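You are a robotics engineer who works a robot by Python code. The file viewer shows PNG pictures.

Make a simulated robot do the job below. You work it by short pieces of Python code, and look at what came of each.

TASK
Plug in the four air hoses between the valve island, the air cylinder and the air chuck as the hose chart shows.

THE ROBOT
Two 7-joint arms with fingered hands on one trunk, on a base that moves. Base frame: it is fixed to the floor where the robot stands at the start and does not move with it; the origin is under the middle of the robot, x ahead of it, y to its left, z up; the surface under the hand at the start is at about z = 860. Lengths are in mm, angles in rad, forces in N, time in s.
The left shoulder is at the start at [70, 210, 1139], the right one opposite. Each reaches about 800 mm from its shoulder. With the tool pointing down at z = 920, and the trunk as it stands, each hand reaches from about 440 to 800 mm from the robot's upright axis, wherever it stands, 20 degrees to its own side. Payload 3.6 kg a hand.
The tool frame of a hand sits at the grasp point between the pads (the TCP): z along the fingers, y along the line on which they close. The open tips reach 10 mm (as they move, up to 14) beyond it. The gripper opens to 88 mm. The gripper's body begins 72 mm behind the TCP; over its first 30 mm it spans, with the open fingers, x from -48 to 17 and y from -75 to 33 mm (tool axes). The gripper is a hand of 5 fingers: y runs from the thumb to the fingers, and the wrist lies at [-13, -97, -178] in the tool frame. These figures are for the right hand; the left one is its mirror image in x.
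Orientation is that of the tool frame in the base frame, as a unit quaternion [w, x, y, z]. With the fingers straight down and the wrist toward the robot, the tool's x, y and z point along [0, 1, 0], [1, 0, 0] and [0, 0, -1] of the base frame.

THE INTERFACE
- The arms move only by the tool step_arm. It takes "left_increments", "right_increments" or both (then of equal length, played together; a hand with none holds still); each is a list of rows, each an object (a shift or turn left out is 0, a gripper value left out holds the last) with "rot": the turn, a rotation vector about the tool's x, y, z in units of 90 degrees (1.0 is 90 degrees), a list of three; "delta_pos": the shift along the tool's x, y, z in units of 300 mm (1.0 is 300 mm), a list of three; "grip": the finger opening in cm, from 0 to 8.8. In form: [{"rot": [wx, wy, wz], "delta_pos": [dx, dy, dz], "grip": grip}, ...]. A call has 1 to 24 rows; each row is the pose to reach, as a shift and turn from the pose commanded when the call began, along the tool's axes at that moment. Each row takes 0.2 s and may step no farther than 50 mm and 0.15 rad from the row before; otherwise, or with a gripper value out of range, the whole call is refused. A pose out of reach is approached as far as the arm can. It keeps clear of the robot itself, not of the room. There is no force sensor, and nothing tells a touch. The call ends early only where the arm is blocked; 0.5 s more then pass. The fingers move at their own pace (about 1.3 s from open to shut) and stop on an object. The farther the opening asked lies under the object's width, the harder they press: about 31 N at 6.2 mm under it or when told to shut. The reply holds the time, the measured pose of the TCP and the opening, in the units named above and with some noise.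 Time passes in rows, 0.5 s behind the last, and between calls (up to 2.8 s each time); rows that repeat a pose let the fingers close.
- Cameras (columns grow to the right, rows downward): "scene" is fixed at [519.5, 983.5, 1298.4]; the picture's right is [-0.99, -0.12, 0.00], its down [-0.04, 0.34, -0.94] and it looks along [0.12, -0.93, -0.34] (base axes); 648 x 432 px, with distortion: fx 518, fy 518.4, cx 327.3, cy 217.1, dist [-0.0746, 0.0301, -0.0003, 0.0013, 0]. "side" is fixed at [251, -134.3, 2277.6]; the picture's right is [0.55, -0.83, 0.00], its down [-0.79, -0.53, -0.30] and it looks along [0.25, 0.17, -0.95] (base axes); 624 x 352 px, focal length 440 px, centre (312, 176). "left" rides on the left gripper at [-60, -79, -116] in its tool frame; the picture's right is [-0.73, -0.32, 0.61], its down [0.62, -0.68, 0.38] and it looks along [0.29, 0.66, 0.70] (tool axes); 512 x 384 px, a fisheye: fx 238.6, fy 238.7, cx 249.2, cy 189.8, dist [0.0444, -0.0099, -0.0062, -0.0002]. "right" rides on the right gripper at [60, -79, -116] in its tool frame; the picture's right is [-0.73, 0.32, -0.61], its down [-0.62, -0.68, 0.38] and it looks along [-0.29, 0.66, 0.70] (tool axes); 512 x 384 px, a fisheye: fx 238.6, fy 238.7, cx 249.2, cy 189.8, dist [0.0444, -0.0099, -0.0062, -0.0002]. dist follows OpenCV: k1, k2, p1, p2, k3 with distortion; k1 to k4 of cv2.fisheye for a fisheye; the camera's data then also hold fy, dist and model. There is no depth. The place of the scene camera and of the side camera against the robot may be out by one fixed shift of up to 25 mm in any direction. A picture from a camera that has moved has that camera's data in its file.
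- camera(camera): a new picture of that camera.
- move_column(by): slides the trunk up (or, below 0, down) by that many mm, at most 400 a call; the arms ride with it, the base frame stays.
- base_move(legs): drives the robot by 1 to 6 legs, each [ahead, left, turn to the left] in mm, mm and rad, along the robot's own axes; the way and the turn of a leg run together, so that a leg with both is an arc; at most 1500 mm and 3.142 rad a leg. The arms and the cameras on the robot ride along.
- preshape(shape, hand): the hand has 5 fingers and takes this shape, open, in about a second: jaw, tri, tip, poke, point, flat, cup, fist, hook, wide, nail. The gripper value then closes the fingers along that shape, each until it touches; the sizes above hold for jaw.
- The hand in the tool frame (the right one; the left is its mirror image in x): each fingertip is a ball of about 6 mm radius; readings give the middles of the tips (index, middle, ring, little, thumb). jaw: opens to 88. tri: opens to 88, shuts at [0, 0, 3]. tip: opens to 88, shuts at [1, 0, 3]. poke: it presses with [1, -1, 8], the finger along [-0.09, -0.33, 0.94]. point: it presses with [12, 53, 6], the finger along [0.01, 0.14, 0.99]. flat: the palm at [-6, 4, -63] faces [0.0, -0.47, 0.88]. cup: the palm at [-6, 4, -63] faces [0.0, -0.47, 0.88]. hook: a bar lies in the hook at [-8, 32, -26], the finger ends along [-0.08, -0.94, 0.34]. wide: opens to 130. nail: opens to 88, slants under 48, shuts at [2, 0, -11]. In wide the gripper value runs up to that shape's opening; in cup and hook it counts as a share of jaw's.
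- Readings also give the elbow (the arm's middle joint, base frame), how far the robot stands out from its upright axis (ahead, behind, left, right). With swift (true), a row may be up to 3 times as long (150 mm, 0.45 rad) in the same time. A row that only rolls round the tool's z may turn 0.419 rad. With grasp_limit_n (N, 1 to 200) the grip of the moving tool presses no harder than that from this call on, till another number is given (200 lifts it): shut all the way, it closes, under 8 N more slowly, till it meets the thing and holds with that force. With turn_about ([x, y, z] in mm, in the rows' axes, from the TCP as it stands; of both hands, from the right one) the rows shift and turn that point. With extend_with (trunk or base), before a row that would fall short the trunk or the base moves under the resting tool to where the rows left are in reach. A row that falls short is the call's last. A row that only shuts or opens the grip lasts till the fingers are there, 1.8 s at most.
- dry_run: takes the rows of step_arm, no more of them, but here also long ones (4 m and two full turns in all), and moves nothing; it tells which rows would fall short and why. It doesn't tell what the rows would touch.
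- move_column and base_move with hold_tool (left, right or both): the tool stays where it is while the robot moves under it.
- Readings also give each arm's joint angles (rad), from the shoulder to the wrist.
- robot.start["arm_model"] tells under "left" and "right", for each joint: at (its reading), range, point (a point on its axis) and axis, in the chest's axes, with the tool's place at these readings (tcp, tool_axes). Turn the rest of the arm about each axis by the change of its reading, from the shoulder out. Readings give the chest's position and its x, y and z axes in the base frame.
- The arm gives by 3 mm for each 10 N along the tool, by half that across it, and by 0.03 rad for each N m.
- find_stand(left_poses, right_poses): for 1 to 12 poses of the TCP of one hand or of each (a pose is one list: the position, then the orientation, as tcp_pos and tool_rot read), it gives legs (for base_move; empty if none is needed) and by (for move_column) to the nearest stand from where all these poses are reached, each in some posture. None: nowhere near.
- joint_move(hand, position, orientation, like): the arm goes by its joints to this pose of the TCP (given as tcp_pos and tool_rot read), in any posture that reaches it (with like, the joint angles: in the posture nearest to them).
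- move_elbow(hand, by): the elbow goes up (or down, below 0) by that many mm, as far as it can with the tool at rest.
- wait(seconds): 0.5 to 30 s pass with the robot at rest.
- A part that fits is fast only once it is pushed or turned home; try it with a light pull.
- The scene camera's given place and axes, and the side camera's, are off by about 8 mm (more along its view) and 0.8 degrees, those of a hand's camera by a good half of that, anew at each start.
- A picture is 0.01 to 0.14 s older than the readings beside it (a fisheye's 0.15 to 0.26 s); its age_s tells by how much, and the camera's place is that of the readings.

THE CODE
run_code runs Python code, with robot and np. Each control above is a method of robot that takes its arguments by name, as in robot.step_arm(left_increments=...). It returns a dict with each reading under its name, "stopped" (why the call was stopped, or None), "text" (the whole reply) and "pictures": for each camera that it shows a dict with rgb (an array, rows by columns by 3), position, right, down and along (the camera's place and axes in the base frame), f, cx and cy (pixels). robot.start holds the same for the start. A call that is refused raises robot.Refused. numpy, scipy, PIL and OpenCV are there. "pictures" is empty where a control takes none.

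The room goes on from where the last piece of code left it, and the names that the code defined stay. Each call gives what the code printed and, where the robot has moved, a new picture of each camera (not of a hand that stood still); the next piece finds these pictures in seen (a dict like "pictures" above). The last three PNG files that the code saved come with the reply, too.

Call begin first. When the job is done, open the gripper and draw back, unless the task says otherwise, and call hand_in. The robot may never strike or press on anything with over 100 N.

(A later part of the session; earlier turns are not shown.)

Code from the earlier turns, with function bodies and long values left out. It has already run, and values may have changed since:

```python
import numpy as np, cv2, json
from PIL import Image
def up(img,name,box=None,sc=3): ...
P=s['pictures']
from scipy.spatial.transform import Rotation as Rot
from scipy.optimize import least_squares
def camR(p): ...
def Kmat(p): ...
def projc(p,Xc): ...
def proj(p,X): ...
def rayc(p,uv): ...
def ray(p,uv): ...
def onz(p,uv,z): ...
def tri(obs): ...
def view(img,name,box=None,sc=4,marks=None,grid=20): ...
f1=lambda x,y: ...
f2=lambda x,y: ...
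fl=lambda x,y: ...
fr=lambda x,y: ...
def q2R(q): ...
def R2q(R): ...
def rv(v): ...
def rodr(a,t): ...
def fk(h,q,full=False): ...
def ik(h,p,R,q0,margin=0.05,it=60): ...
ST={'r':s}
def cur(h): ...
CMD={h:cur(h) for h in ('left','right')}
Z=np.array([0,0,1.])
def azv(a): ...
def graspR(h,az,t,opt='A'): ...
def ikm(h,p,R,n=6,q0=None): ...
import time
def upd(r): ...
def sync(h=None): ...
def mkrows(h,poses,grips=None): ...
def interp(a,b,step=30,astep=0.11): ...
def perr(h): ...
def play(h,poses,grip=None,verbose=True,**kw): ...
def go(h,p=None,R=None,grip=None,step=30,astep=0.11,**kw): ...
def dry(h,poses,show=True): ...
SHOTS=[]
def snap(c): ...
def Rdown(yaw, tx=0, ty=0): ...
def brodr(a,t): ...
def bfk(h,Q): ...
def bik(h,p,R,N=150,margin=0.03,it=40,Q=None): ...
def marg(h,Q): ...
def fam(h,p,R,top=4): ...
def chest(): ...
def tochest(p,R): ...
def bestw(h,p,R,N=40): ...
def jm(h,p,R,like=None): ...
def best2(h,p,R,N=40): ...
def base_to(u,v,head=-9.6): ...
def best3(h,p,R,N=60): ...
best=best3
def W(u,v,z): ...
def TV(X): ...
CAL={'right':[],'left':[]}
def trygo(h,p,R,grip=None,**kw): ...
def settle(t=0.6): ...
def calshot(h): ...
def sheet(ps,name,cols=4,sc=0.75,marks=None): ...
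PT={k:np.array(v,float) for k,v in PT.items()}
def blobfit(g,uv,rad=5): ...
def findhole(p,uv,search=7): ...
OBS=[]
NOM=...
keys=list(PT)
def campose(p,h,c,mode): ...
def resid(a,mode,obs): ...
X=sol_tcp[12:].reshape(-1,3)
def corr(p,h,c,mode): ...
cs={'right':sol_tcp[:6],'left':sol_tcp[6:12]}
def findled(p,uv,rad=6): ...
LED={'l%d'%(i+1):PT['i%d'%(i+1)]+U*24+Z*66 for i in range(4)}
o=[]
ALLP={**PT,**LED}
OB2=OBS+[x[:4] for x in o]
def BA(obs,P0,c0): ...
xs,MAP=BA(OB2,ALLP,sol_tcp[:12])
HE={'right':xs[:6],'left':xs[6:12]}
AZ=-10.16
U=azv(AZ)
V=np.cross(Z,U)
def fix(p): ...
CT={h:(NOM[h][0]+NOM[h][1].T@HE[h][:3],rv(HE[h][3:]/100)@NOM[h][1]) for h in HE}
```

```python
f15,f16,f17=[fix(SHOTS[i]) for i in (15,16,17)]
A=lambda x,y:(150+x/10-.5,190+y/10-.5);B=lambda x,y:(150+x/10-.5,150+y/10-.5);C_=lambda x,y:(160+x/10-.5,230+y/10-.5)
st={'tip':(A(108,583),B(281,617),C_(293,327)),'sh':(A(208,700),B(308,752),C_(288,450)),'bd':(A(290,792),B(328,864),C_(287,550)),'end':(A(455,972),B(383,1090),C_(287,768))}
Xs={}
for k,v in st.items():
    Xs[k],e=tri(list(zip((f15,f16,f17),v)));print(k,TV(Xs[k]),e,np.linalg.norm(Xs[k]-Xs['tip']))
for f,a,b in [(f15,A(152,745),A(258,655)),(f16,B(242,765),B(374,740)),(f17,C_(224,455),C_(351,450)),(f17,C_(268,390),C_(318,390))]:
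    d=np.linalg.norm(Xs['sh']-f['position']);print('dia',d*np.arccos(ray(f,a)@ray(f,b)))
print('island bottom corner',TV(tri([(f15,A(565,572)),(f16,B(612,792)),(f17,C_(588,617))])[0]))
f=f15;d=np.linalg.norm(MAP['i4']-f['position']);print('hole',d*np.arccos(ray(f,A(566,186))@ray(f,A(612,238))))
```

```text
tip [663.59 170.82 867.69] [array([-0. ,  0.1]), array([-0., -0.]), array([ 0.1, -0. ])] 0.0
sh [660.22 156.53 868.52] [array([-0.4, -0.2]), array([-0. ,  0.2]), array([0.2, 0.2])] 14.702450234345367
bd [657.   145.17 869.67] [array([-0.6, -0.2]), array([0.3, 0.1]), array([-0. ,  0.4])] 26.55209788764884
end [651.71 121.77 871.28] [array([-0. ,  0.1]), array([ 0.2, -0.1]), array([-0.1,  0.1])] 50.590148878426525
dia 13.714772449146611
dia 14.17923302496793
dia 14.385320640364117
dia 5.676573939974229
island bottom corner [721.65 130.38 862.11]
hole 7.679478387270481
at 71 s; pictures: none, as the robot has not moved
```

```python
PROF=dict(rp=2.85,sh=14.5,rb=7.1,bd=26.5,t0=40.,en=50.5,re=3.6,ch=1.2,rc=7.0)
def profile(P_):
    return [(0,P_['rp']-P_['ch']*.8,P_['ch'],P_['rp'],0),(P_['ch'],P_['rp'],P_['sh'],P_['rp'],0),(P_['sh'],P_['rb'],P_['bd'],P_['rb'],1),(P_['bd'],P_['rc'],P_['t0'],P_['rc'],2),(P_['t0'],P_['rc'],P_['en'],P_['re'],2)]
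def raysgrid(p,box,ss):
    us=(np.arange(box[0]*ss,box[2]*ss)+.5)/ss-.5;vs=(np.arange(box[1]*ss,box[3]*ss)+.5)/ss-.5
    uu,vv=np.meshgrid(us,vs);x=(uu-p['cx'])/p['f'];y=(vv-p['cy'])/p.get('fy',p['f'])
    if p.get('model')=='fisheye':
        thd=np.hypot(x,y);k=p['dist'];th=thd.copy()
        for _ in range(8): th=thd/(1+k[0]*th**2+k[1]*th**4+k[2]*th**6+k[3]*th**8)
        d=np.stack([np.sin(th)*x/thd,np.sin(th)*y/thd,np.cos(th)],-1)
    else:
        if p.get('model')=='radial':
            u=cv2.undistortPoints(np.stack([uu,vv],-1).reshape(-1,1,2),Kmat(p),np.array(p['dist'])).reshape(uu.shape+(2,));x,y=u[...,0],u[...,1]
        d=np.stack([x,y,np.ones_like(x)],-1);d/=np.linalg.norm(d,axis=-1,keepdims=True)
    return d@camR(p)
def render(C,D,tip,ax,P_):
    # ax points from body to tip; s runs backward from the tip
    b=-ax;o=C-tip;os_=o@b;op=o-os_*b;ds=D@b;dp=D-ds[...,None]*b
    e1=op/np.linalg.norm(op);e2=np.cross(b,e1)
    A0=(dp*dp).sum(-1);B0=dp@op;C0=op@op
    T=np.full(D.shape[:2],1e9);part=np.full(D.shape[:2],-1)
    for s0,r0,s1,r1,k in profile(P_):
        m=(r1-r0)/(s1-s0);ra=r0+m*(os_-s0);rb=m*ds
        a=A0-rb*rb;bb=B0-ra*rb;c=C0-ra*ra;disc=bb*bb-a*c
        t=(-bb-np.sqrt(np.maximum(disc,0)))/a;s_=os_+t*ds
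        ok=(disc>0)&(s_>=s0)&(s_<=s1)&(t<T);T[ok]=t[ok];part[ok]=k
    for s0,r0,k in [(0,P_['rp']-P_['ch']*.8,0),(P_['sh'],P_['rb'],3),(P_['en'],P_['re'],2)]:
        t=(s0-os_)/ds;ok=(A0*t*t+2*B0*t+C0<r0*r0)&(t<T)&(t>0);T[ok]=t[ok];part[ok]=k
    Xp=op+np.minimum(T,2000)[...,None]*dp
    ang=np.arctan2(Xp@e2,Xp@e1)
    return part,np.sin(ang),os_+np.minimum(T,2000)*ds
class PV:
    def __init__(s_,p,tip,ax,smax=50,ss=3,sig=None,pad=4,occ=None):
        s_.p=p;s_.ss=ss;s_.sig=sig or {'right':.85,'left':1.05}.get(p.get('name'),.7)
        uv=proj(p,[tip-ax*t for t in (0,smax)]);rad=7.5*p['f']/np.linalg.norm(tip-p['position'])+pad+5
        b=np.r_[uv.min(0)-rad,uv.max(0)+rad].astype(int);H,W_=p['rgb'].shape[:2]
        s_.box=b=[max(b[0],0),max(b[1],0),min(b[2],W_),min(b[3],H)]
        s_.D=raysgrid(p,b,ss);s_.im=p['rgb'][b[1]:b[3],b[0]:b[2]].astype(np.float32);s_.pad=pad;s_.smax=smax;s_.occ=occ
        s_.setmask(tip,ax)
    def setmask(s_,tip,ax):
        part,an,sv=render(s_.p['position'],s_.D,tip,ax,PROF);b=s_.box;sz=(b[2]-b[0],b[3]-b[1])
        m=cv2.resize(((part>=0)&(sv<s_.smax-2)).astype(np.float32),sz,interpolation=cv2.INTER_AREA)>.3
        m=cv2.dilate(m.astype(np.uint8),cv2.getStructuringElement(cv2.MORPH_ELLIPSE,(2*s_.pad+1,)*2))>0
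        if s_.occ is not None: m&=~s_.occ[b[1]:b[3],b[0]:b[2]]
        s_.m=m;yy,xx=np.mgrid[:sz[1],:sz[0]]
        uv=proj(s_.p,[tip,tip-ax*s_.smax])-b[:2];d=uv[1]-uv[0];Ln=np.linalg.norm(d);d/=Ln
        al=((xx-uv[0,0])*d[0]+(yy-uv[0,1])*d[1])/Ln;ac=np.tanh(((xx-uv[0,0])*d[1]-(yy-uv[0,1])*d[0])/4)
        s_.bg=[np.exp(-.5*((al-c)/.22)**2)*(1+sg*ac)/2 for c in (-.1,.2,.5,.8,1.1) for sg in(-1,1)]
        s_.w=np.ones(m.sum())
    def res(s_,tip,ax,P_=None,img=False):
        part,an,sv=render(s_.p['position'],s_.D,tip,ax,P_ or PROF);b=s_.box;sz=(b[2]-b[0],b[3]-b[1])
        def dn(a): return cv2.GaussianBlur(cv2.resize(a.astype(np.float32),sz,interpolation=cv2.INTER_AREA),(0,0),s_.sig)
        Bs=[]
        for k,cs_,wd in [(0,(-.6,0,.6),.6),(1,(-.75,-.45,-.15,.15,.45,.75),.3),(2,(-.7,0,.7),.7)]:
            mk=part==k;a=np.clip(an,cs_[0],cs_[-1])
            for c in cs_: Bs.append(dn(mk*np.maximum(0,1-np.abs(a-c)/wd)))
        Bs.append(dn(part==3));bgm=dn(part<0);Bs+=[bgm*g for g in s_.bg]
        A_=np.stack([x[s_.m] for x in Bs],1);y=s_.im[s_.m];Aw=A_*s_.w[:,None]
        co=np.linalg.solve(Aw.T@Aw+1e-3*np.eye(A_.shape[1]),Aw.T@(y*s_.w[:,None]));e=A_@co-y
        if img: o=s_.im*0.4;o[s_.m]=A_@co;return np.clip(o,0,255).astype(np.uint8)
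        s_.e=e;return (e*s_.w[:,None]).ravel()/8
    def rew(s_): n=np.linalg.norm(s_.e,axis=1);s_.w=1/np.sqrt(1+(n/25)**2)
def gn(f,a,steps,it=6,cb=None):
    a=np.array(a,float)
    for _ in range(it):
        r0=f(a)
        if cb: cb();r0=f(a)
        J=np.stack([(f(a+d)-f(a-d))/(2*np.abs(d).sum()) for d in np.diag(steps)],1)
        da=-np.linalg.solve(J.T@J+1e-6*np.eye(len(a)),J.T@r0);c0=r0@r0;bestv=(c0,a)
        for g in (1,2,.4):
            r1=f(a+g*da)
            if r1@r1<bestv[0]: bestv=(r1@r1,a+g*da)
        if bestv[1] is a: break
        small=np.abs((bestv[1]-a)/steps).max()<.08;a=bestv[1]
        if small: break
    return a,J
def fitplug(ps,tip,ax,smax=50,prior=None,rounds=2,occ=None):
    for rd in range(rounds):
        pv=[PV(p,tip,ax,smax,occ=None if occ is None else occ[i]) for i,p in enumerate(ps)]
        e1=np.cross(ax,Z);e1/=np.linalg.norm(e1);e2=np.cross(ax,e1);piv=smax*.45;c0=tip-ax*piv
        def un(a):
            n=ax+e1*a[3]/20+e2*a[4]/20;n/=np.linalg.norm(n);return c0+a[:3]+n*piv,n
        def f(a):
            t,n=un(a);return np.concatenate([v.res(t,n) for v in pv]+([prior(t,n)] if prior else []))
        a,J=gn(f,np.zeros(5),np.array([.3,.3,.3,.4,.4]),cb=lambda:[v.rew() for v in pv]);tip,ax=un(a)
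    return tip,ax,pv
def outline(p,tip,ax,sc=8,smax=52,extra=None,pad=12):
    uv=proj(p,[tip+ax*8,tip-ax*smax]);H,W_=p['rgb'].shape[:2];b=np.r_[uv.min(0)-pad,uv.max(0)+pad].astype(int);b=[max(b[0],0),max(b[1],0),min(b[2],W_),min(b[3],H)]
    im=view(p['rgb'],None,b,sc,extra,10);part=render(p['position'],raysgrid(p,b,sc),tip,ax,PROF)[0]
    ed=(part!=np.roll(part,1,0))|(part!=np.roll(part,1,1));yy,xx=np.nonzero(ed);k=((yy+xx)//3)%2==0;im[yy[k],xx[k]]=(0,255,0);return im
def hcat(ims,name):
    H=max(i.shape[0] for i in ims);Image.fromarray(np.hstack([np.pad(i,((0,H-i.shape[0]),(0,4),(0,0))) for i in ims])).save(name)
t0=time.time()
ax=Xs['tip']-Xs['end'];ax/=np.linalg.norm(ax)
ps=[f15,f16,f17,fix(SHOTS[29]),fix(SHOTS[30])]
tip,ax,pv=fitplug(ps,Xs['tip'],ax);print(TV(tip),TV(ax),time.time()-t0)
# profile fit, with a free image shift per view
pk=['rp','sh','rb','bd','t0','en','re','rc']
def f(a):
    P_=dict(PROF);P_.update({k:PROF[k]+a[i] for i,k in enumerate(pk)});out=[]
    for j,v in enumerate(pv[:3]): out.append(v.res(tip+v.p['right']*a[8+2*j]+v.p['down']*a[9+2*j],ax,P_))
    return np.concatenate(out)
a,J=gn(f,np.zeros(14),np.r_[.15,.3,.15,.3,.8,.4,.3,.15,[.3]*6]);print({k:round(PROF[k]+a[i],2) for i,k in enumerate(pk)},a[8:])
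hcat([outline(p,tip,ax,6) for p in ps],'a.png')
```

```text
[665.2  169.94 865.85] [ 0.23  0.97 -0.05] 6.9398839473724365
{'rp': np.float64(2.86), 'sh': np.float64(14.64), 'rb': np.float64(7.01), 'bd': np.float64(26.66), 't0': np.float64(42.42), 'en': np.float64(52.2), 're': np.float64(2.46), 'rc': np.float64(6.88)} [-0.02 -0.21 -0.02 -0.39  0.06 -0.19]
at 71 s; pictures: a.png
```

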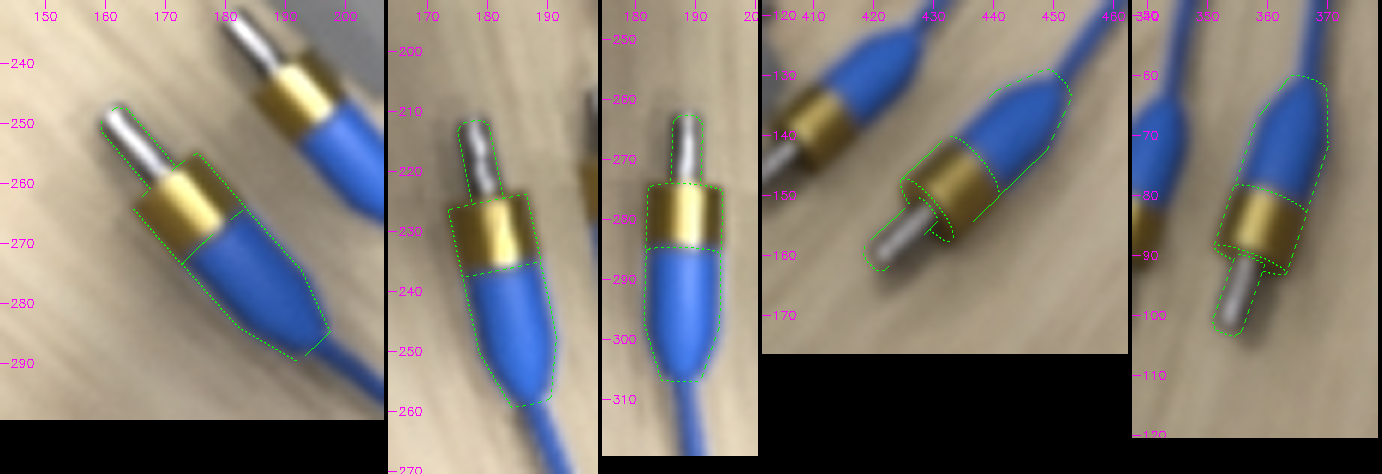

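```python
PROF.update(rp=2.9,sh=14.7,rb=7.0,bd=26.7,t0=42,en=51.3,re=3.0,rc=6.9)
def ortho(p,u0,u1,v0,v1,z,res=1.):
    us=np.arange(u1,u0,-res);vs=np.arange(v1,v0,-res);uu,vv=np.meshgrid(us,vs,indexing='ij')
    X=uu[...,None]*U+vv[...,None]*V+z*Z;uv=proj(p,X.reshape(-1,3)).reshape(uu.shape+(2,)).astype(np.float32)
    return cv2.remap(p['rgb'],uv[...,0],uv[...,1],cv2.INTER_CUBIC)
def hp(im): g=im.astype(np.float32).mean(2);g=cv2.GaussianBlur(g,(0,0),1.5)/cv2.GaussianBlur(g,(0,0),6)-1;return (g-g.mean())/g.std()
for ids,reg in [((13,14,16,17,18,28,29,30,31),(530,620,140,200)),((13,14,19,20,21,22,31),(520,600,-40,60)),((23,24,25,26,27),(500,600,560,640))]:
    fs=[fix(SHOTS[i]) for i in ids];out=[]
    fs=[f for f in fs if all(5<a<505 and 5<b<378 for a,b in proj(f,[W(u,v,860) for u in reg[:2] for v in reg[2:]]))]
    zs=np.arange(852,870,1.)
    for z in zs:
        o=[hp(ortho(f,*reg,z)) for f in fs];out.append(np.mean([np.mean(a*b) for i,a in enumerate(o) for b in o[:i]]))
    print(len(fs),zs[np.argmax(out)],np.round(out,2))
def topmap(p,name=None,z=864,reg=(300,800,-400,750),res=1.):
    im=ortho(p,*reg,z,res)
    for v in range(reg[2]//100*100+100,reg[3],100):
        x=int((reg[3]-v)/res);cv2.line(im,(x,0),(x,8),(255,0,255));cv2.putText(im,str(v),(x-12,20),0,.4,(255,0,255),1)
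    for u in range(reg[0]//100*100+100,reg[1],100):
        y=int((reg[1]-u)/res);cv2.line(im,(0,y),(8,y),(255,0,255));cv2.putText(im,str(u),(10,y+4),0,.4,(255,0,255),1)
    if name: Image.fromarray(im).save(name)
    return im
topmap(fix(SHOTS[10]) if False else SHOTS[0] if False else P['side'],'a.png');
```

```text
7 860.0 [0.53 0.57 0.61 0.65 0.7  0.74 0.78 0.81 0.83 0.82 0.8  0.76 0.72 0.68 0.63 0.59 0.54 0.5 ]
2 857.0 [0.54 0.56 0.57 0.58 0.58 0.58 0.58 0.55 0.51 0.44 0.37 0.29 0.22 0.16 0.12 0.09 0.07 0.06]
2 862.0 [0.46 0.52 0.59 0.65 0.7  0.74 0.78 0.81 0.83 0.85 0.86 0.86 0.85 0.83 0.8  0.76 0.72 0.68]
at 71 s; pictures: a.png
```

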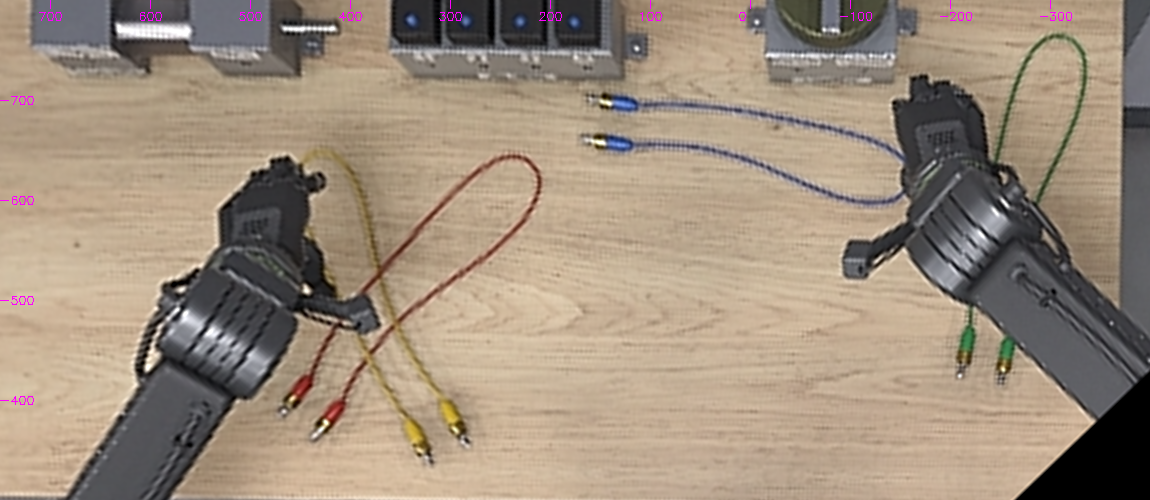

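```python
TZ=860.2
def rel(stand,p,R,cz=1140):
    C=np.c_[U,V,Z];return C.T@(np.array(p)-W(stand[0]+5,stand[1],cz)),C.T@R
def GR(az,t=15,h='right'): return graspR(h,AZ+az,t)
for stand in [(75,385),(20,385),(20,560)]:
    print(stand)
    for p,az in [(W(412,445,870),145),(W(430,420,950),130),(W(500,330,950),90),(W(560,150,950),50),(W(600,0,950),20),(W(620,-106,903),0),(W(703,-106,903),0)]:
        print('  ',TV(p),az,best('right',*rel(stand,p,GR(az))))
```

```text
(75, 385)
   [412. 445. 870.] 145 (np.float64(0.2924812558487355), array([ 1.01,  0.53, -1.39,  2.22,  0.9 , -1.1 ,  0.76]))
   [430. 420. 950.] 130 (np.float64(0.15784993164349892), array([ 1.28,  0.6 , -1.38,  2.36,  0.98, -1.22,  1.15]))
   [500. 330. 950.] 90 (np.float64(0.12578245672801502), array([ 1.68,  0.77, -1.77,  2.39,  0.84, -1.28,  1.86]))
   [560. 150. 950.] 50 (np.float64(0.18658293198433995), array([ 2.19,  0.96, -2.38,  2.28,  0.92, -1.22,  2.24]))
   [600.   0. 950.] 20 (np.float64(0.10398871428325562), array([ 2.22,  1.08, -2.46,  1.97,  1.02, -1.31,  2.26]))
   [ 620. -106.  903.] 0 (np.float64(0.1381210396547039), array([ 2.  ,  1.07, -2.4 ,  1.6 ,  1.06, -1.28,  2.32]))
   [ 703. -106.  903.] 0 (np.float64(0.25272082595684386), array([ 1.82,  0.8 , -2.31,  1.14,  1.24, -1.16,  2.15]))
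(20, 385)
   [412. 445. 870.] 145 (np.float64(0.4782347551435362), array([ 1.21,  0.53, -1.53,  2.04,  1.07, -0.91,  0.68]))
   [430. 420. 950.] 130 (np.float64(0.34770224112263115), array([ 1.43,  0.61, -1.5 ,  2.17,  1.1 , -1.03,  1.03]))
   [500. 330. 950.] 90 (np.float64(0.32557884126895464), array([ 1.84,  0.7 , -1.95,  2.19,  0.92, -1.06,  1.81]))
   [560. 150. 950.] 50 (np.float64(0.2666141355791032), array([ 2.1 ,  0.88, -2.3 ,  2.06,  0.98, -1.15,  2.14]))
   [600.   0. 950.] 20 (np.float64(0.17302389166130583), array([ 2.08,  0.95, -2.35,  1.73,  1.09, -1.24,  2.19]))
   [ 620. -106.  903.] 0 (np.float64(0.21227764680004824), array([ 1.88,  0.9 , -2.33,  1.31,  1.16, -1.2 ,  2.23]))
   [ 703. -106.  903.] 0 (np.float64(0.3122511127203933), array([ 1.64,  0.57, -2.24,  0.63,  1.41, -1.1 ,  1.9 ]))
(20, 560)
   [412. 445. 870.] 145 (np.float64(0.3338086373452134), array([ 0.78,  1.04, -1.02,  2.18,  1.38, -0.99,  0.09]))
   [430. 420. 950.] 130 (np.float64(0.23759815116026228), array([ 0.88,  1.12, -0.87,  2.28,  1.39, -1.11,  0.42]))
   [500. 330. 950.] 90 (np.float64(0.3051432897931563), array([ 1.04,  1.27, -1.05,  2.21,  1.06, -1.09,  1.06]))
   [560. 150. 950.] 50 (np.float64(0.4083261609546982), array([ 2.02,  1.35, -2.16,  1.88,  1.01, -1.01,  1.51]))
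   [600.   0. 950.] 20 (np.float64(0.3728565475897596), array([ 1.93,  1.19, -2.16,  1.34,  1.1 , -1.04,  1.65]))
   [ 620. -106.  903.] 0 (np.float64(0.4374415839958731), array([ 1.55,  0.86, -2.03,  0.47,  1.38, -0.93,  1.5 ]))
   [ 703. -106.  903.] 0 (-1, None)
at 71 s; pictures: none, as the robot has not moved
```

```python
trygo('left',W(450,620,1120),Rdown(AZ-10))
trygo('right',W(480,-50,1080),Rdown(AZ+30))
base_to(30,385,AZ)
trygo('right',W(425,435,960),GR(145),grip=34)
settle();g1=fix(snap('right'))
view(g1['rgb'],'a.png',None,2.5)
```

```text
left at [ 550.9  531.3 1119.6] err [-1.41  0.4  -0.4 ] [-0.25 -0.04  0.05] open 17.2 q [ 1.82  1.6  -1.33  1.81  1.66 -1.4   0.04]
right at [ 465.3 -133.5 1080.1] err [1.65 0.39 0.1 ] [-0.28  0.2   0.11] open 14.4 q [ 2.04  1.22 -1.72  2.16  1.58 -1.15  0.48]
base None U,V 29.412388937644046 383.5019704994757 -9.396507840145501 chest [100.7, 370.0, 1149.5] out [507.0, 267.0, 575.0, 554.0]
right at [494.3 351.7 961.7] err [-0.77 -1.51  1.7 ] [ 0.28 -0.17 -0.09] open 32.1 q [ 1.69  0.58 -1.76  2.12  1.35 -0.75  0.79]
at 81 s; pictures: scene, right, left, side, a.png
```

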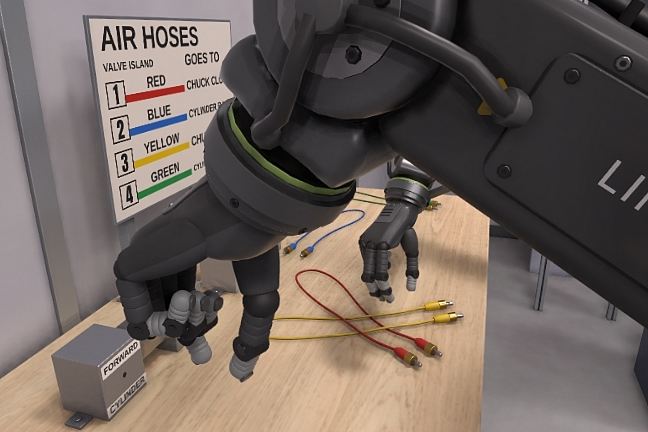

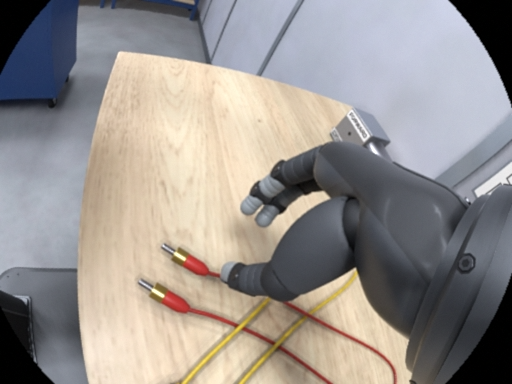

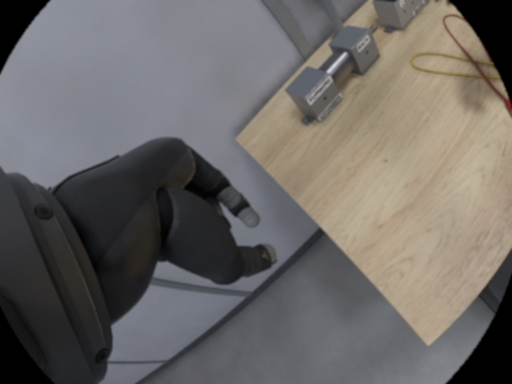

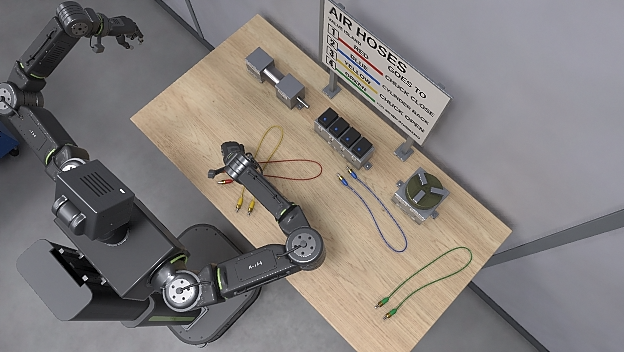

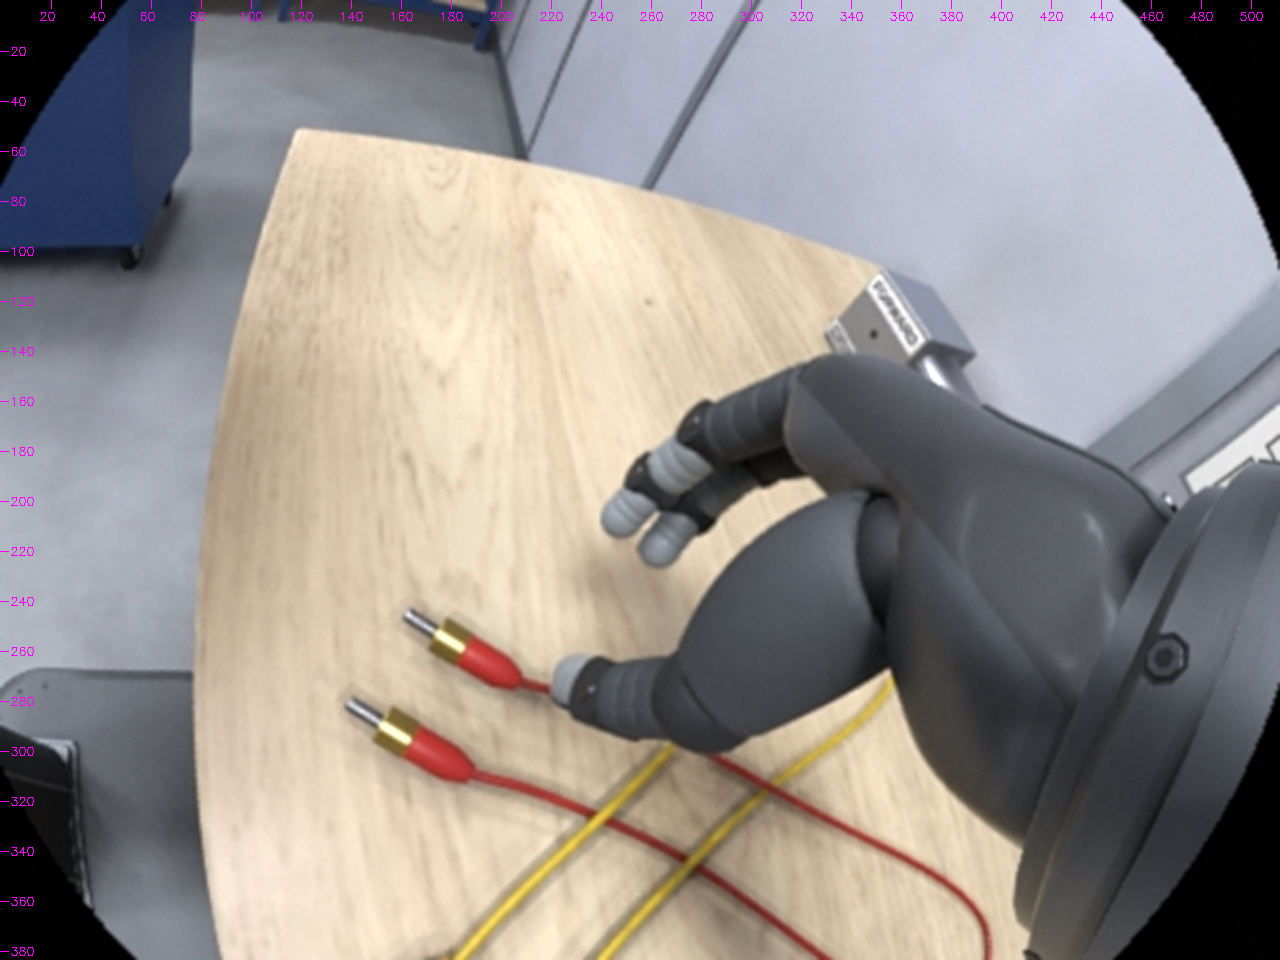

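```python
def ontable(t,n): return np.array([((t-n*22)[2]-(TZ+7.0))/0.03,n[2]/0.004])
def locate(p,uvtip,uvend,show='a.png'):
    a=onz(p,uvtip,TZ+7);b=onz(p,uvend,TZ+7);n=(a-b)/np.linalg.norm(a-b)
    t,n,pv=fitplug([p],a,n,prior=ontable)
    print('tip',TV(t),'az',np.degrees(np.arctan2(n@V,n@U)),'pitch',np.degrees(np.arcsin(n[2])))
    if show: hcat([outline(p,t,n,8,pad=25)],show)
    return t,n
def servo(h,p,R,tol=0.45,n=4,grip=None,step=20,verbose=True,**kw):
    p=np.array(p,float);off=OFF.get(h,np.zeros(3))
    if not play(h,interp(CMD[h],(p+off,R),step),grip,False,**kw): return False
    Rc=R
    for i in range(n):
        pm,Rm=cur(h);e=p-pm;w=Rot.from_matrix(R@Rm.T).as_rotvec()
        if np.linalg.norm(e)<tol: break
        off=off+e*0.8
        if np.linalg.norm(off)>6: print('servo offset large',off);break
        play(h,[(p+off,Rc)],None,False)
    OFF[h]=off;pm,Rm=cur(h)
    if verbose: print('servo',TV(pm),'err',TV(pm-p),'rot',np.degrees(TV(Rot.from_matrix(Rm@R.T).as_rotvec())),'n',i,'off',TV(off),'open',ST['r'][h+'_opening'])
    return True
OFF={}
def grasp_pose(t,n,tilt=15,s0=32,dz=1.2,h='right'):
    az=np.degrees(np.arctan2(n[1],n[0]));R=graspR(h,az,tilt)
    c=t-n*s0;c[2]=TZ+7+dz;return c-R@np.array([0,0,3.]),R
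t,n=locate(g1,(162,245),(207,273),None)
gp,gR=grasp_pose(t,n)
servo('right',gp+Z*25,gR,grip=32)
g2=fix(snap('right'));uv=proj(g2,[t,t-n*50]);print(uv)
t2,n2=locate(g2,*uv)
print(ST['r']['right_fingertips'])
```

```text
tip [383.79 465.94 866.7 ] az 142.12650357665112 pitch -1.346666753266064
servo [409.3  446.81 894.8 ] err [-0.35  0.98 -1.5 ] rot [-0.04  0.2   0.35] n 3 off [ 0.77  0.61 -0.73] open 31.4
[[192.04 231.53]
 [253.29 264.4 ]]
tip [383.16 466.25 866.91] az 141.70619941022943 pitch -0.6709479691430992
[[7.7, 21.9, 4.3], [-7.1, 21.7, 2.8], [-21.7, -6.3, -46.3], [-31.0, -6.8, -52.3], [-0.6, -23.6, 3.1]]
at 84 s; pictures: scene, right, side, a.png
```

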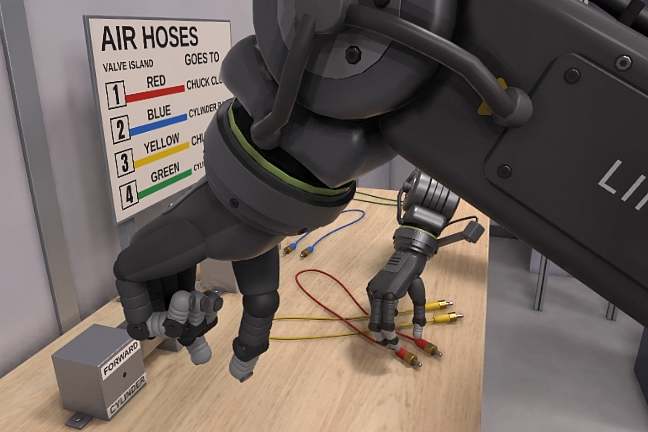

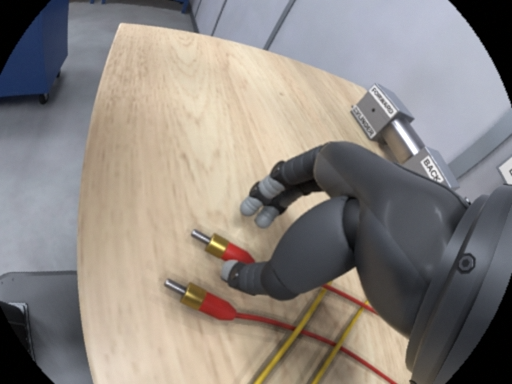

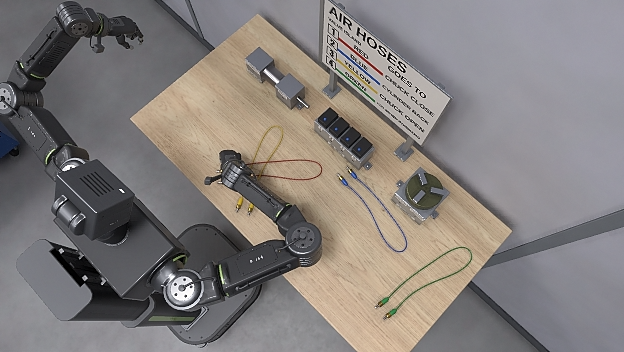

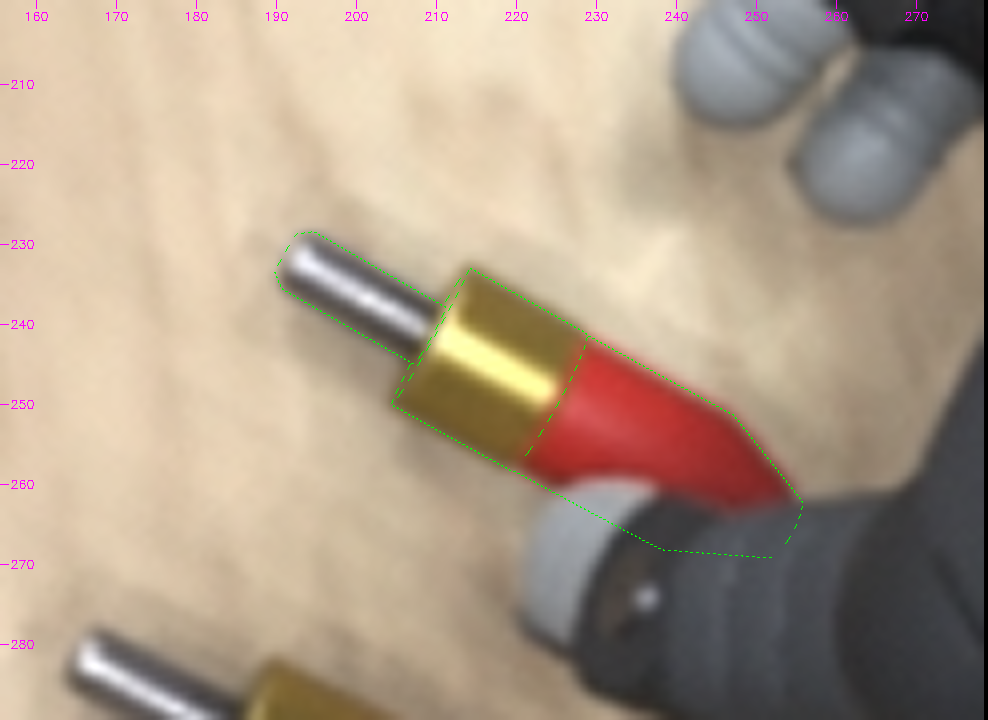

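```python
def camtcp(p):
    h=p['name'];M=Rot.from_matrix(camR(p)).as_matrix();R=M.T@NOM[h][1];return np.array(p['position'])-R@NOM[h][0],R
p0=CMD['right'][0].copy();ref=None
def patchshift(a,b,box):
    A_=a[box[1]:box[3],box[0]:box[2]].astype(np.float32).mean(2);B_=b[box[1]:box[3],box[0]:box[2]].astype(np.float32).mean(2)
    w=np.eye(2,3,dtype=np.float32);cv2.findTransformECC(A_,B_,w,cv2.MOTION_TRANSLATION,(3,60,1e-5),None,3);return w[:,2]
for dz in (0,0,1,2,3,4,3,2,1,0):
    play('right',[(p0+Z*dz,CMD['right'][1])],None,False);p=snap('right')
    if ref is None: ref=p
    print(dz,'tcp',TV(cur('right')[0]-p0),'cam',TV(camtcp(p)[0]-p0),'px',patchshift(ref['rgb'],p['rgb'],(185,222,222,258)),'chest',ST['r']['chest position'])
f=fix(ref);print('px per mm up',proj(f,t2-n2*15-Z)-proj(f,t2-n2*15))
```

```text
0 tcp [-1.13  0.37 -0.87] cam [0.29 0.01 0.15] px [-0. -0.] chest [101.5, 370.5, 1148.3]
0 tcp [-1.13  0.37 -0.87] cam [0.31 0.01 0.15] px [-0.01 -0.12] chest [101.5, 370.5, 1148.3]
1 tcp [1.68 0.57 1.43] cam [1.36 0.79 1.34] px [-0.08 -0.12] chest [101.5, 370.5, 1148.3]
2 tcp [0.24 0.71 0.63] cam [0.83 0.1  2.66] px [-1.1   0.35] chest [101.5, 370.5, 1148.3]
3 tcp [-1.14 -0.14  3.13] cam [-0.39 -0.18  3.63] px [-0.53  0.76] chest [101.5, 370.5, 1148.3]
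4 tcp [-1.12 -0.24  3.33] cam [-0.37 -0.28  3.83] px [-0.85  1.21] chest [101.5, 370.5, 1148.3]
3 tcp [-0.79 -0.38  3.63] cam [-0.02 -0.32  4.05] px [-1.41  1.11] chest [101.5, 370.5, 1148.3]
2 tcp [0.19 0.4  2.13] cam [ 0.96 -0.5   2.57] px [-1.17  1.44] chest [101.5, 370.4, 1148.3]
1 tcp [0.   0.88 1.83] cam [ 0.82 -0.02  2.14] px [-0.17 -0.  ] chest [101.5, 370.5, 1148.3]
0 tcp [-0.35  0.   -0.47] cam [ 1.63 -0.13 -0.02] px [0.03 0.47] chest [101.5, 370.5, 1148.3]
px per mm up [[-0.37  0.48]]
at 89 s; pictures: scene, side
```

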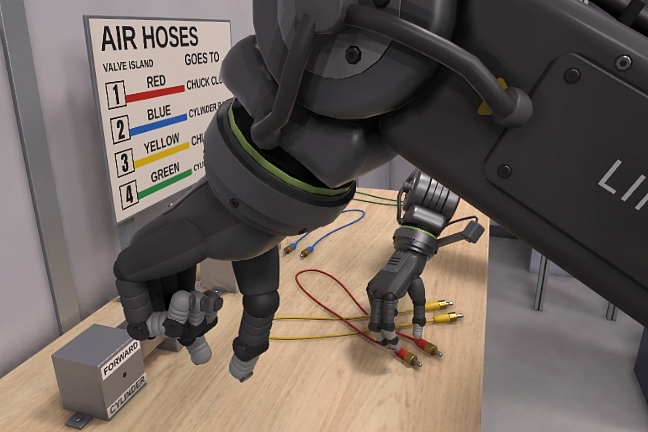

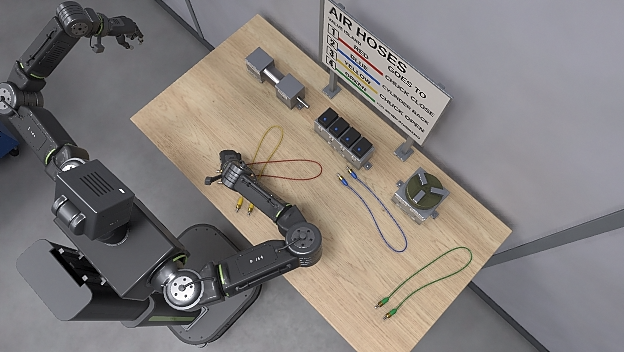

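```python
def grip(h,g,lim=None,rows=1):
    kw={} if lim is None else {'grasp_limit_n':lim}
    r=upd(robot.step_arm(**{h+'_increments':[{'grip':g/10}]*rows},**kw))
    print('grip',r['stopped'],r[h+'_opening'],np.array(r[h+'_fingertips'])[[0,1,4]].tolist(),'err',TV(perr(h)[0]))
def totool(h,t,n,p):
    # plug pose in the tool frame, through the camera's own frame
    Ct,Mt=CT[h];M=camR(p);return Ct+Mt.T@(M@(t-p['position'])),Mt.T@(M@n)
def fromtool(h,tt,nt,p):
    Ct,Mt=CT[h];M=camR(p);return p['position']+M.T@(Mt@(tt-Ct)),M.T@(Mt@nt)
tm=(t+t2)/2;nm=(n+n2)/2;nm[2]=0;nm/=np.linalg.norm(nm)
gp,gR=grasp_pose(tm,nm)
go('right',gp+Z*8,gR,step=10);go('right',gp,gR,step=3)
g3=fix(snap('right'));t3,n3,_=fitplug([g3],tm,nm,30,prior=ontable);print('in tool',totool('right',t3,n3,g3))
grip('right',0,12);grip('right',0,200,3)
g4=fix(snap('right'));t4,n4,_=fitplug([g4],t3,n3,30,prior=ontable);print('in tool',totool('right',t4,n4,g4))
hcat([outline(g3,t3,n3,6,pad=25),outline(g4,t4,n4,6,pad=25)],'a.png')
```

```text
right at [482.7 365.5 879. ] err [ 1.19 -1.19 -0.3 ] [0.05 0.21 0.04] open 31.4 q [ 1.49  0.52 -1.84  2.11  0.97 -0.73  1.03]
right at [482.3 367.3 872.4] err [0.79 0.61 1.1 ] [0.05 0.21 0.04] open 31.4 q [ 1.48  0.52 -1.84  2.1   0.95 -0.73  1.03]
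in tool (array([30.04, -0.88, 13.39]), array([0.96, 0.02, 0.27]))
grip None 7.1 [[8.2, 8.6, 3.7], [-6.4, 9.9, 2.9], [-0.1, -13.0, 2.6]] err [0.86 0.26 1.4 ]
grip None 3.0 [[8.4, 6.2, 3.9], [-5.6, 9.5, 3.1], [-1.2, -11.3, 2.5]] err [ 1.24 -0.18  2.5 ]
in tool (array([28.55, -4.3 , 15.01]), array([ 0.95, -0.15,  0.27]))
at 93 s; pictures: scene, right, side, a.png
```

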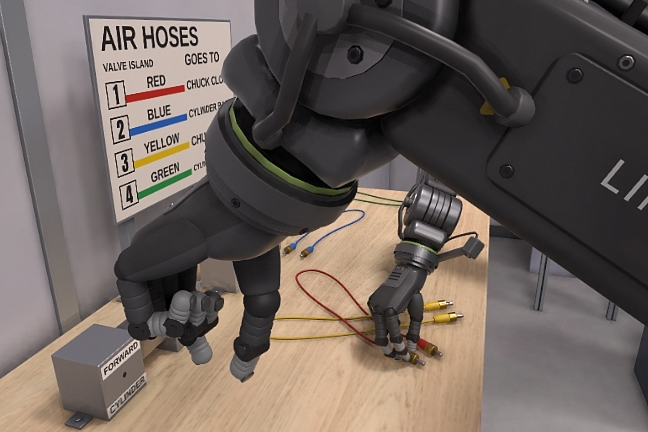

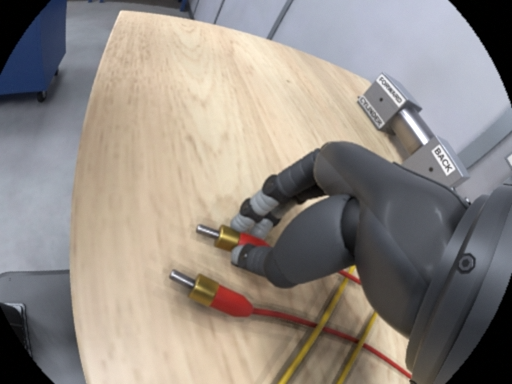

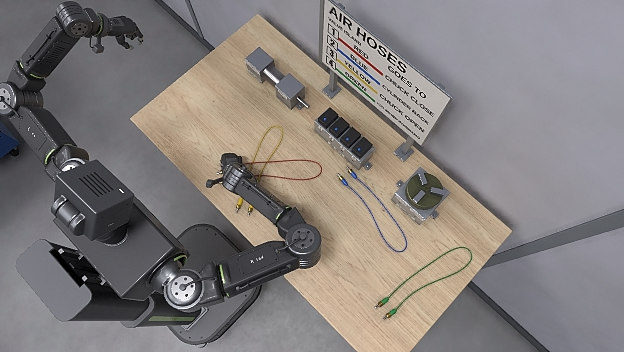

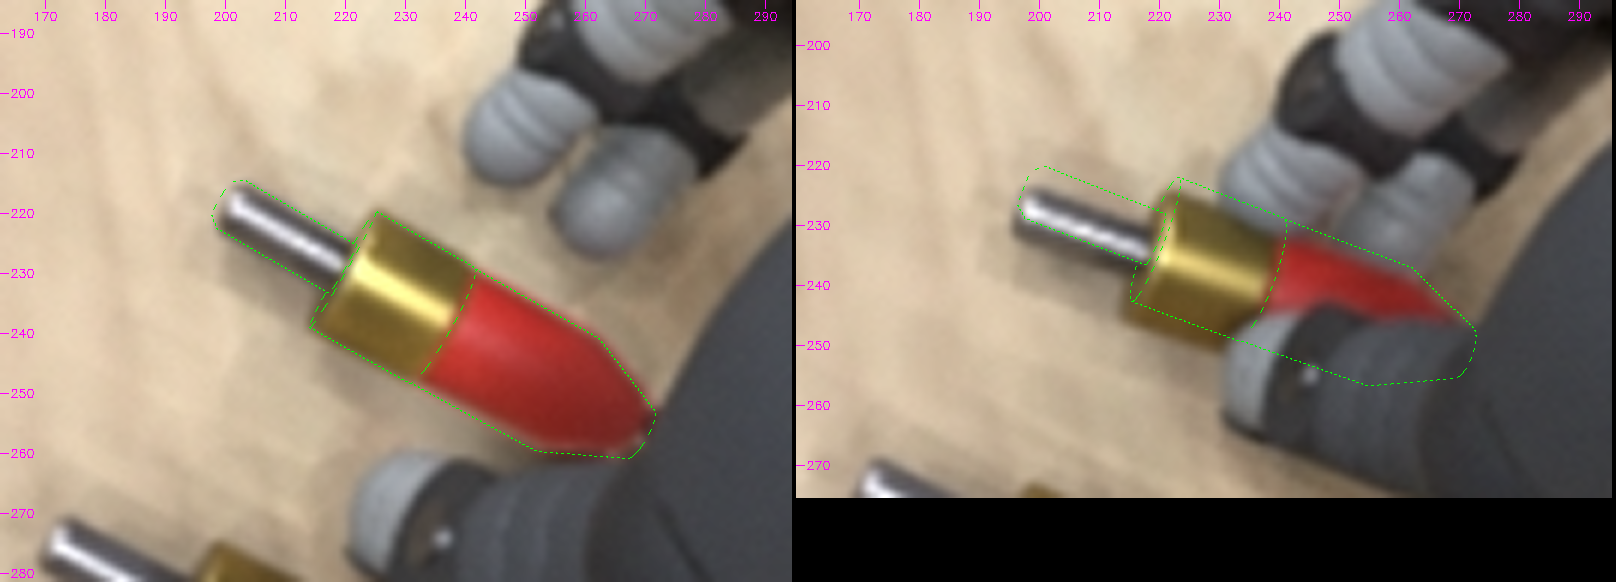

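```python
a=view(seen['scene']['rgb'],None,(365,315,445,375),10,grid=10)
ft=np.array(ST['r']['right_fingertips'])
pp=dict(g4);mk=projc(pp,(ft[[0,1,4]]-CT['right'][0])@CT['right'][1].T)
b=view(g4['rgb'],None,(190,195,290,275),8,mk,10)
hcat([a,b],'a.png')
ta,na=onz(g4,(197,227),TZ+7),None
tb=onz(g4,(240,241),TZ+7);na=(ta-tb)/np.linalg.norm(ta-tb)
t4,n4,_=fitplug([g4],ta,na,28,prior=ontable);print('in tool',totool('right',t4,n4,g4))
t5,n5,_=fitplug([g4],t4,n4,28);print('free',totool('right',t5,n5,g4))
hcat([outline(g4,t4,n4,6,pad=25),outline(g4,t5,n5,6,pad=25)],'b.png')
```

```text
in tool (array([28.93, -6.89, 14.85]), array([ 0.95, -0.16,  0.26]))
free (array([28.01, -5.52, 17.26]), array([ 0.95, -0.16,  0.27]))
at 93 s; pictures: a.png, b.png
```

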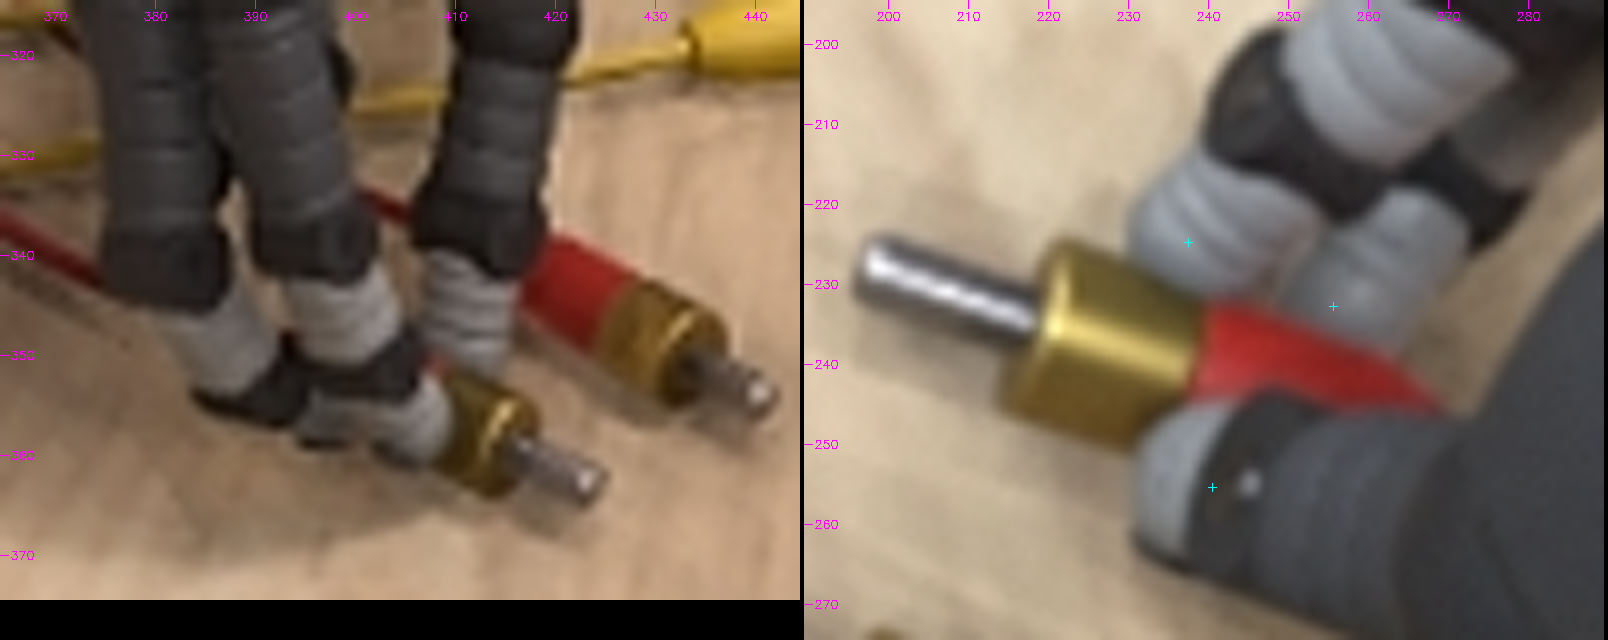

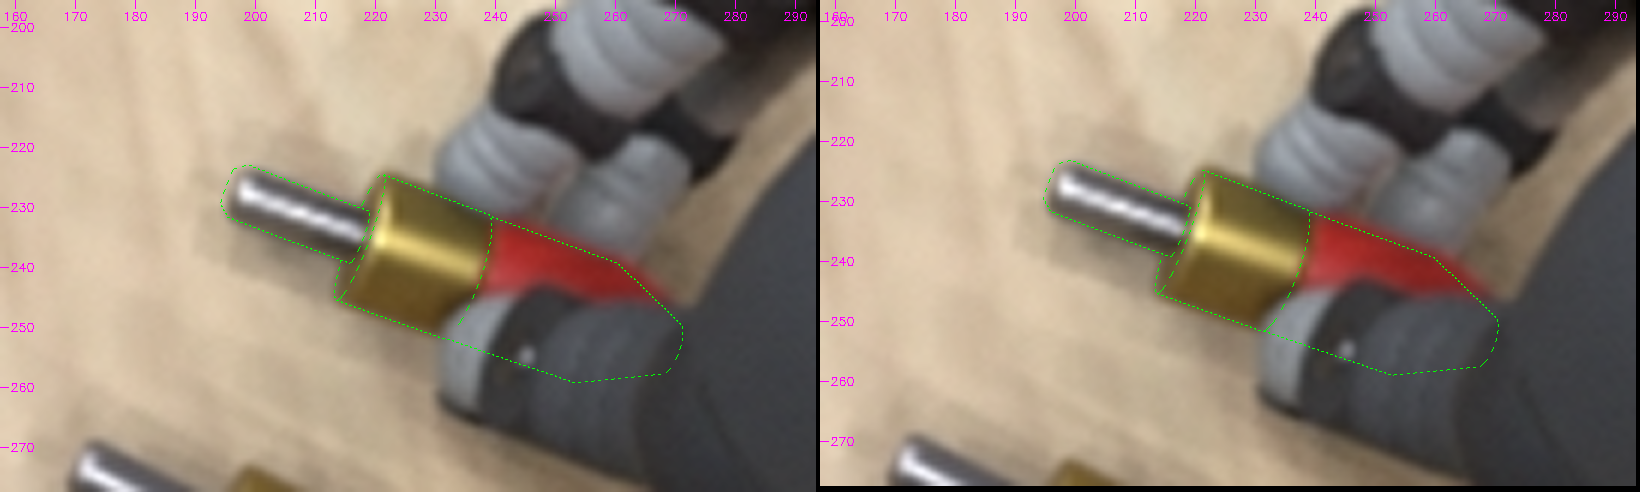

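```python
grip('right',30)
go('right',CMD['right'][0]+Z*20,step=10)
g1=fix(snap('right'))
t,n,_=fitplug([g1],t4,n4,40,prior=ontable);print(TV(t),np.degrees(np.arctan2(n@V,n@U)))
n[2]=0;n/=np.linalg.norm(n)
gp,gR=grasp_pose(t,n,tilt=7,dz=-1.5)
go('right',gp+Z*12,gR,step=10);go('right',gp+Z*3,gR,step=3)
for dz in (1.5,0):
    go('right',gp+Z*dz,gR);g3=fix(snap('right'));t3,n3,_=fitplug([g3],t,n,40,prior=ontable,rounds=1);print('in tool',totool('right',t3,n3,g3),'cam-cmd',TV(camtcp(g3['raw'])[0]-CMD['right'][0]),ST['r']['right_fingertips'])
    t5,n5,_=fitplug([g3],t3,n3,40,rounds=1);print('free',totool('right',t5,n5,g3))
hcat([outline(g1,t,n,6,pad=25),outline(g3,t3,n3,6,pad=25)],'a.png')
```

```text
grip None 33.5 [[6.7, 20.8, 3.1], [-7.1, 22.3, 3.3], [0.2, -21.9, 1.6]] err [-0.2  -0.64  0.4 ]
right at [481.1 367.1 890.8] err [-0.41  0.41 -0.5 ] [-0.13  0.04  0.15] open 32.7 q [ 1.51  0.52 -1.83  2.12  0.99 -0.74  1.03]
[381.38 461.5  867.24] 151.50022585240174
right at [481.3 365.9 880.1] err [-0.78 -0.87 -0.58] [ 0.22 -0.03  0.25] open 32.7 q [ 1.55  0.47 -1.88  2.1   0.98 -0.73  0.86]
right at [482.9 367.5 872.7] err [0.82 0.73 1.02] [0.29 0.19 0.15] open 32.7 q [ 1.52  0.46 -1.89  2.09  0.96 -0.73  0.86]
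right at [481.6 368.3 871.5] err [-0.48  1.53  1.32] [0.29 0.19 0.15] open 32.7 q [ 1.52  0.47 -1.89  2.09  0.96 -0.73  0.86]
in tool (array([30.31, -1.68,  8.31]), array([0.99, 0.01, 0.12])) cam-cmd [-1.55  1.23  1.93] [[6.7, 20.8, 3.1], [-7.1, 20.8, 3.2], [-20.9, -5.6, -47.0], [-30.1, -6.6, -51.8], [0.2, -21.9, 1.6]]
free (array([29.95, -1.2 ,  9.08]), array([ 1.  , -0.01,  0.09]))
right at [482.7 368.2 870.5] err [0.62 1.43 1.82] [ 0.33 -0.07  0.14] open 32.7 q [ 1.52  0.47 -1.89  2.09  0.95 -0.73  0.86]
in tool (array([31.26, -1.82,  7.14]), array([0.99, 0.02, 0.12])) cam-cmd [-1.09  1.32  1.61] [[6.7, 20.8, 3.1], [-7.1, 20.8, 3.2], [-20.9, -5.6, -47.0], [-30.1, -6.6, -51.8], [0.2, -21.9, 1.6]]
free (array([31.19, -1.82,  7.14]), array([0.99, 0.01, 0.11]))
at 100 s; pictures: scene, right, side, a.png
```

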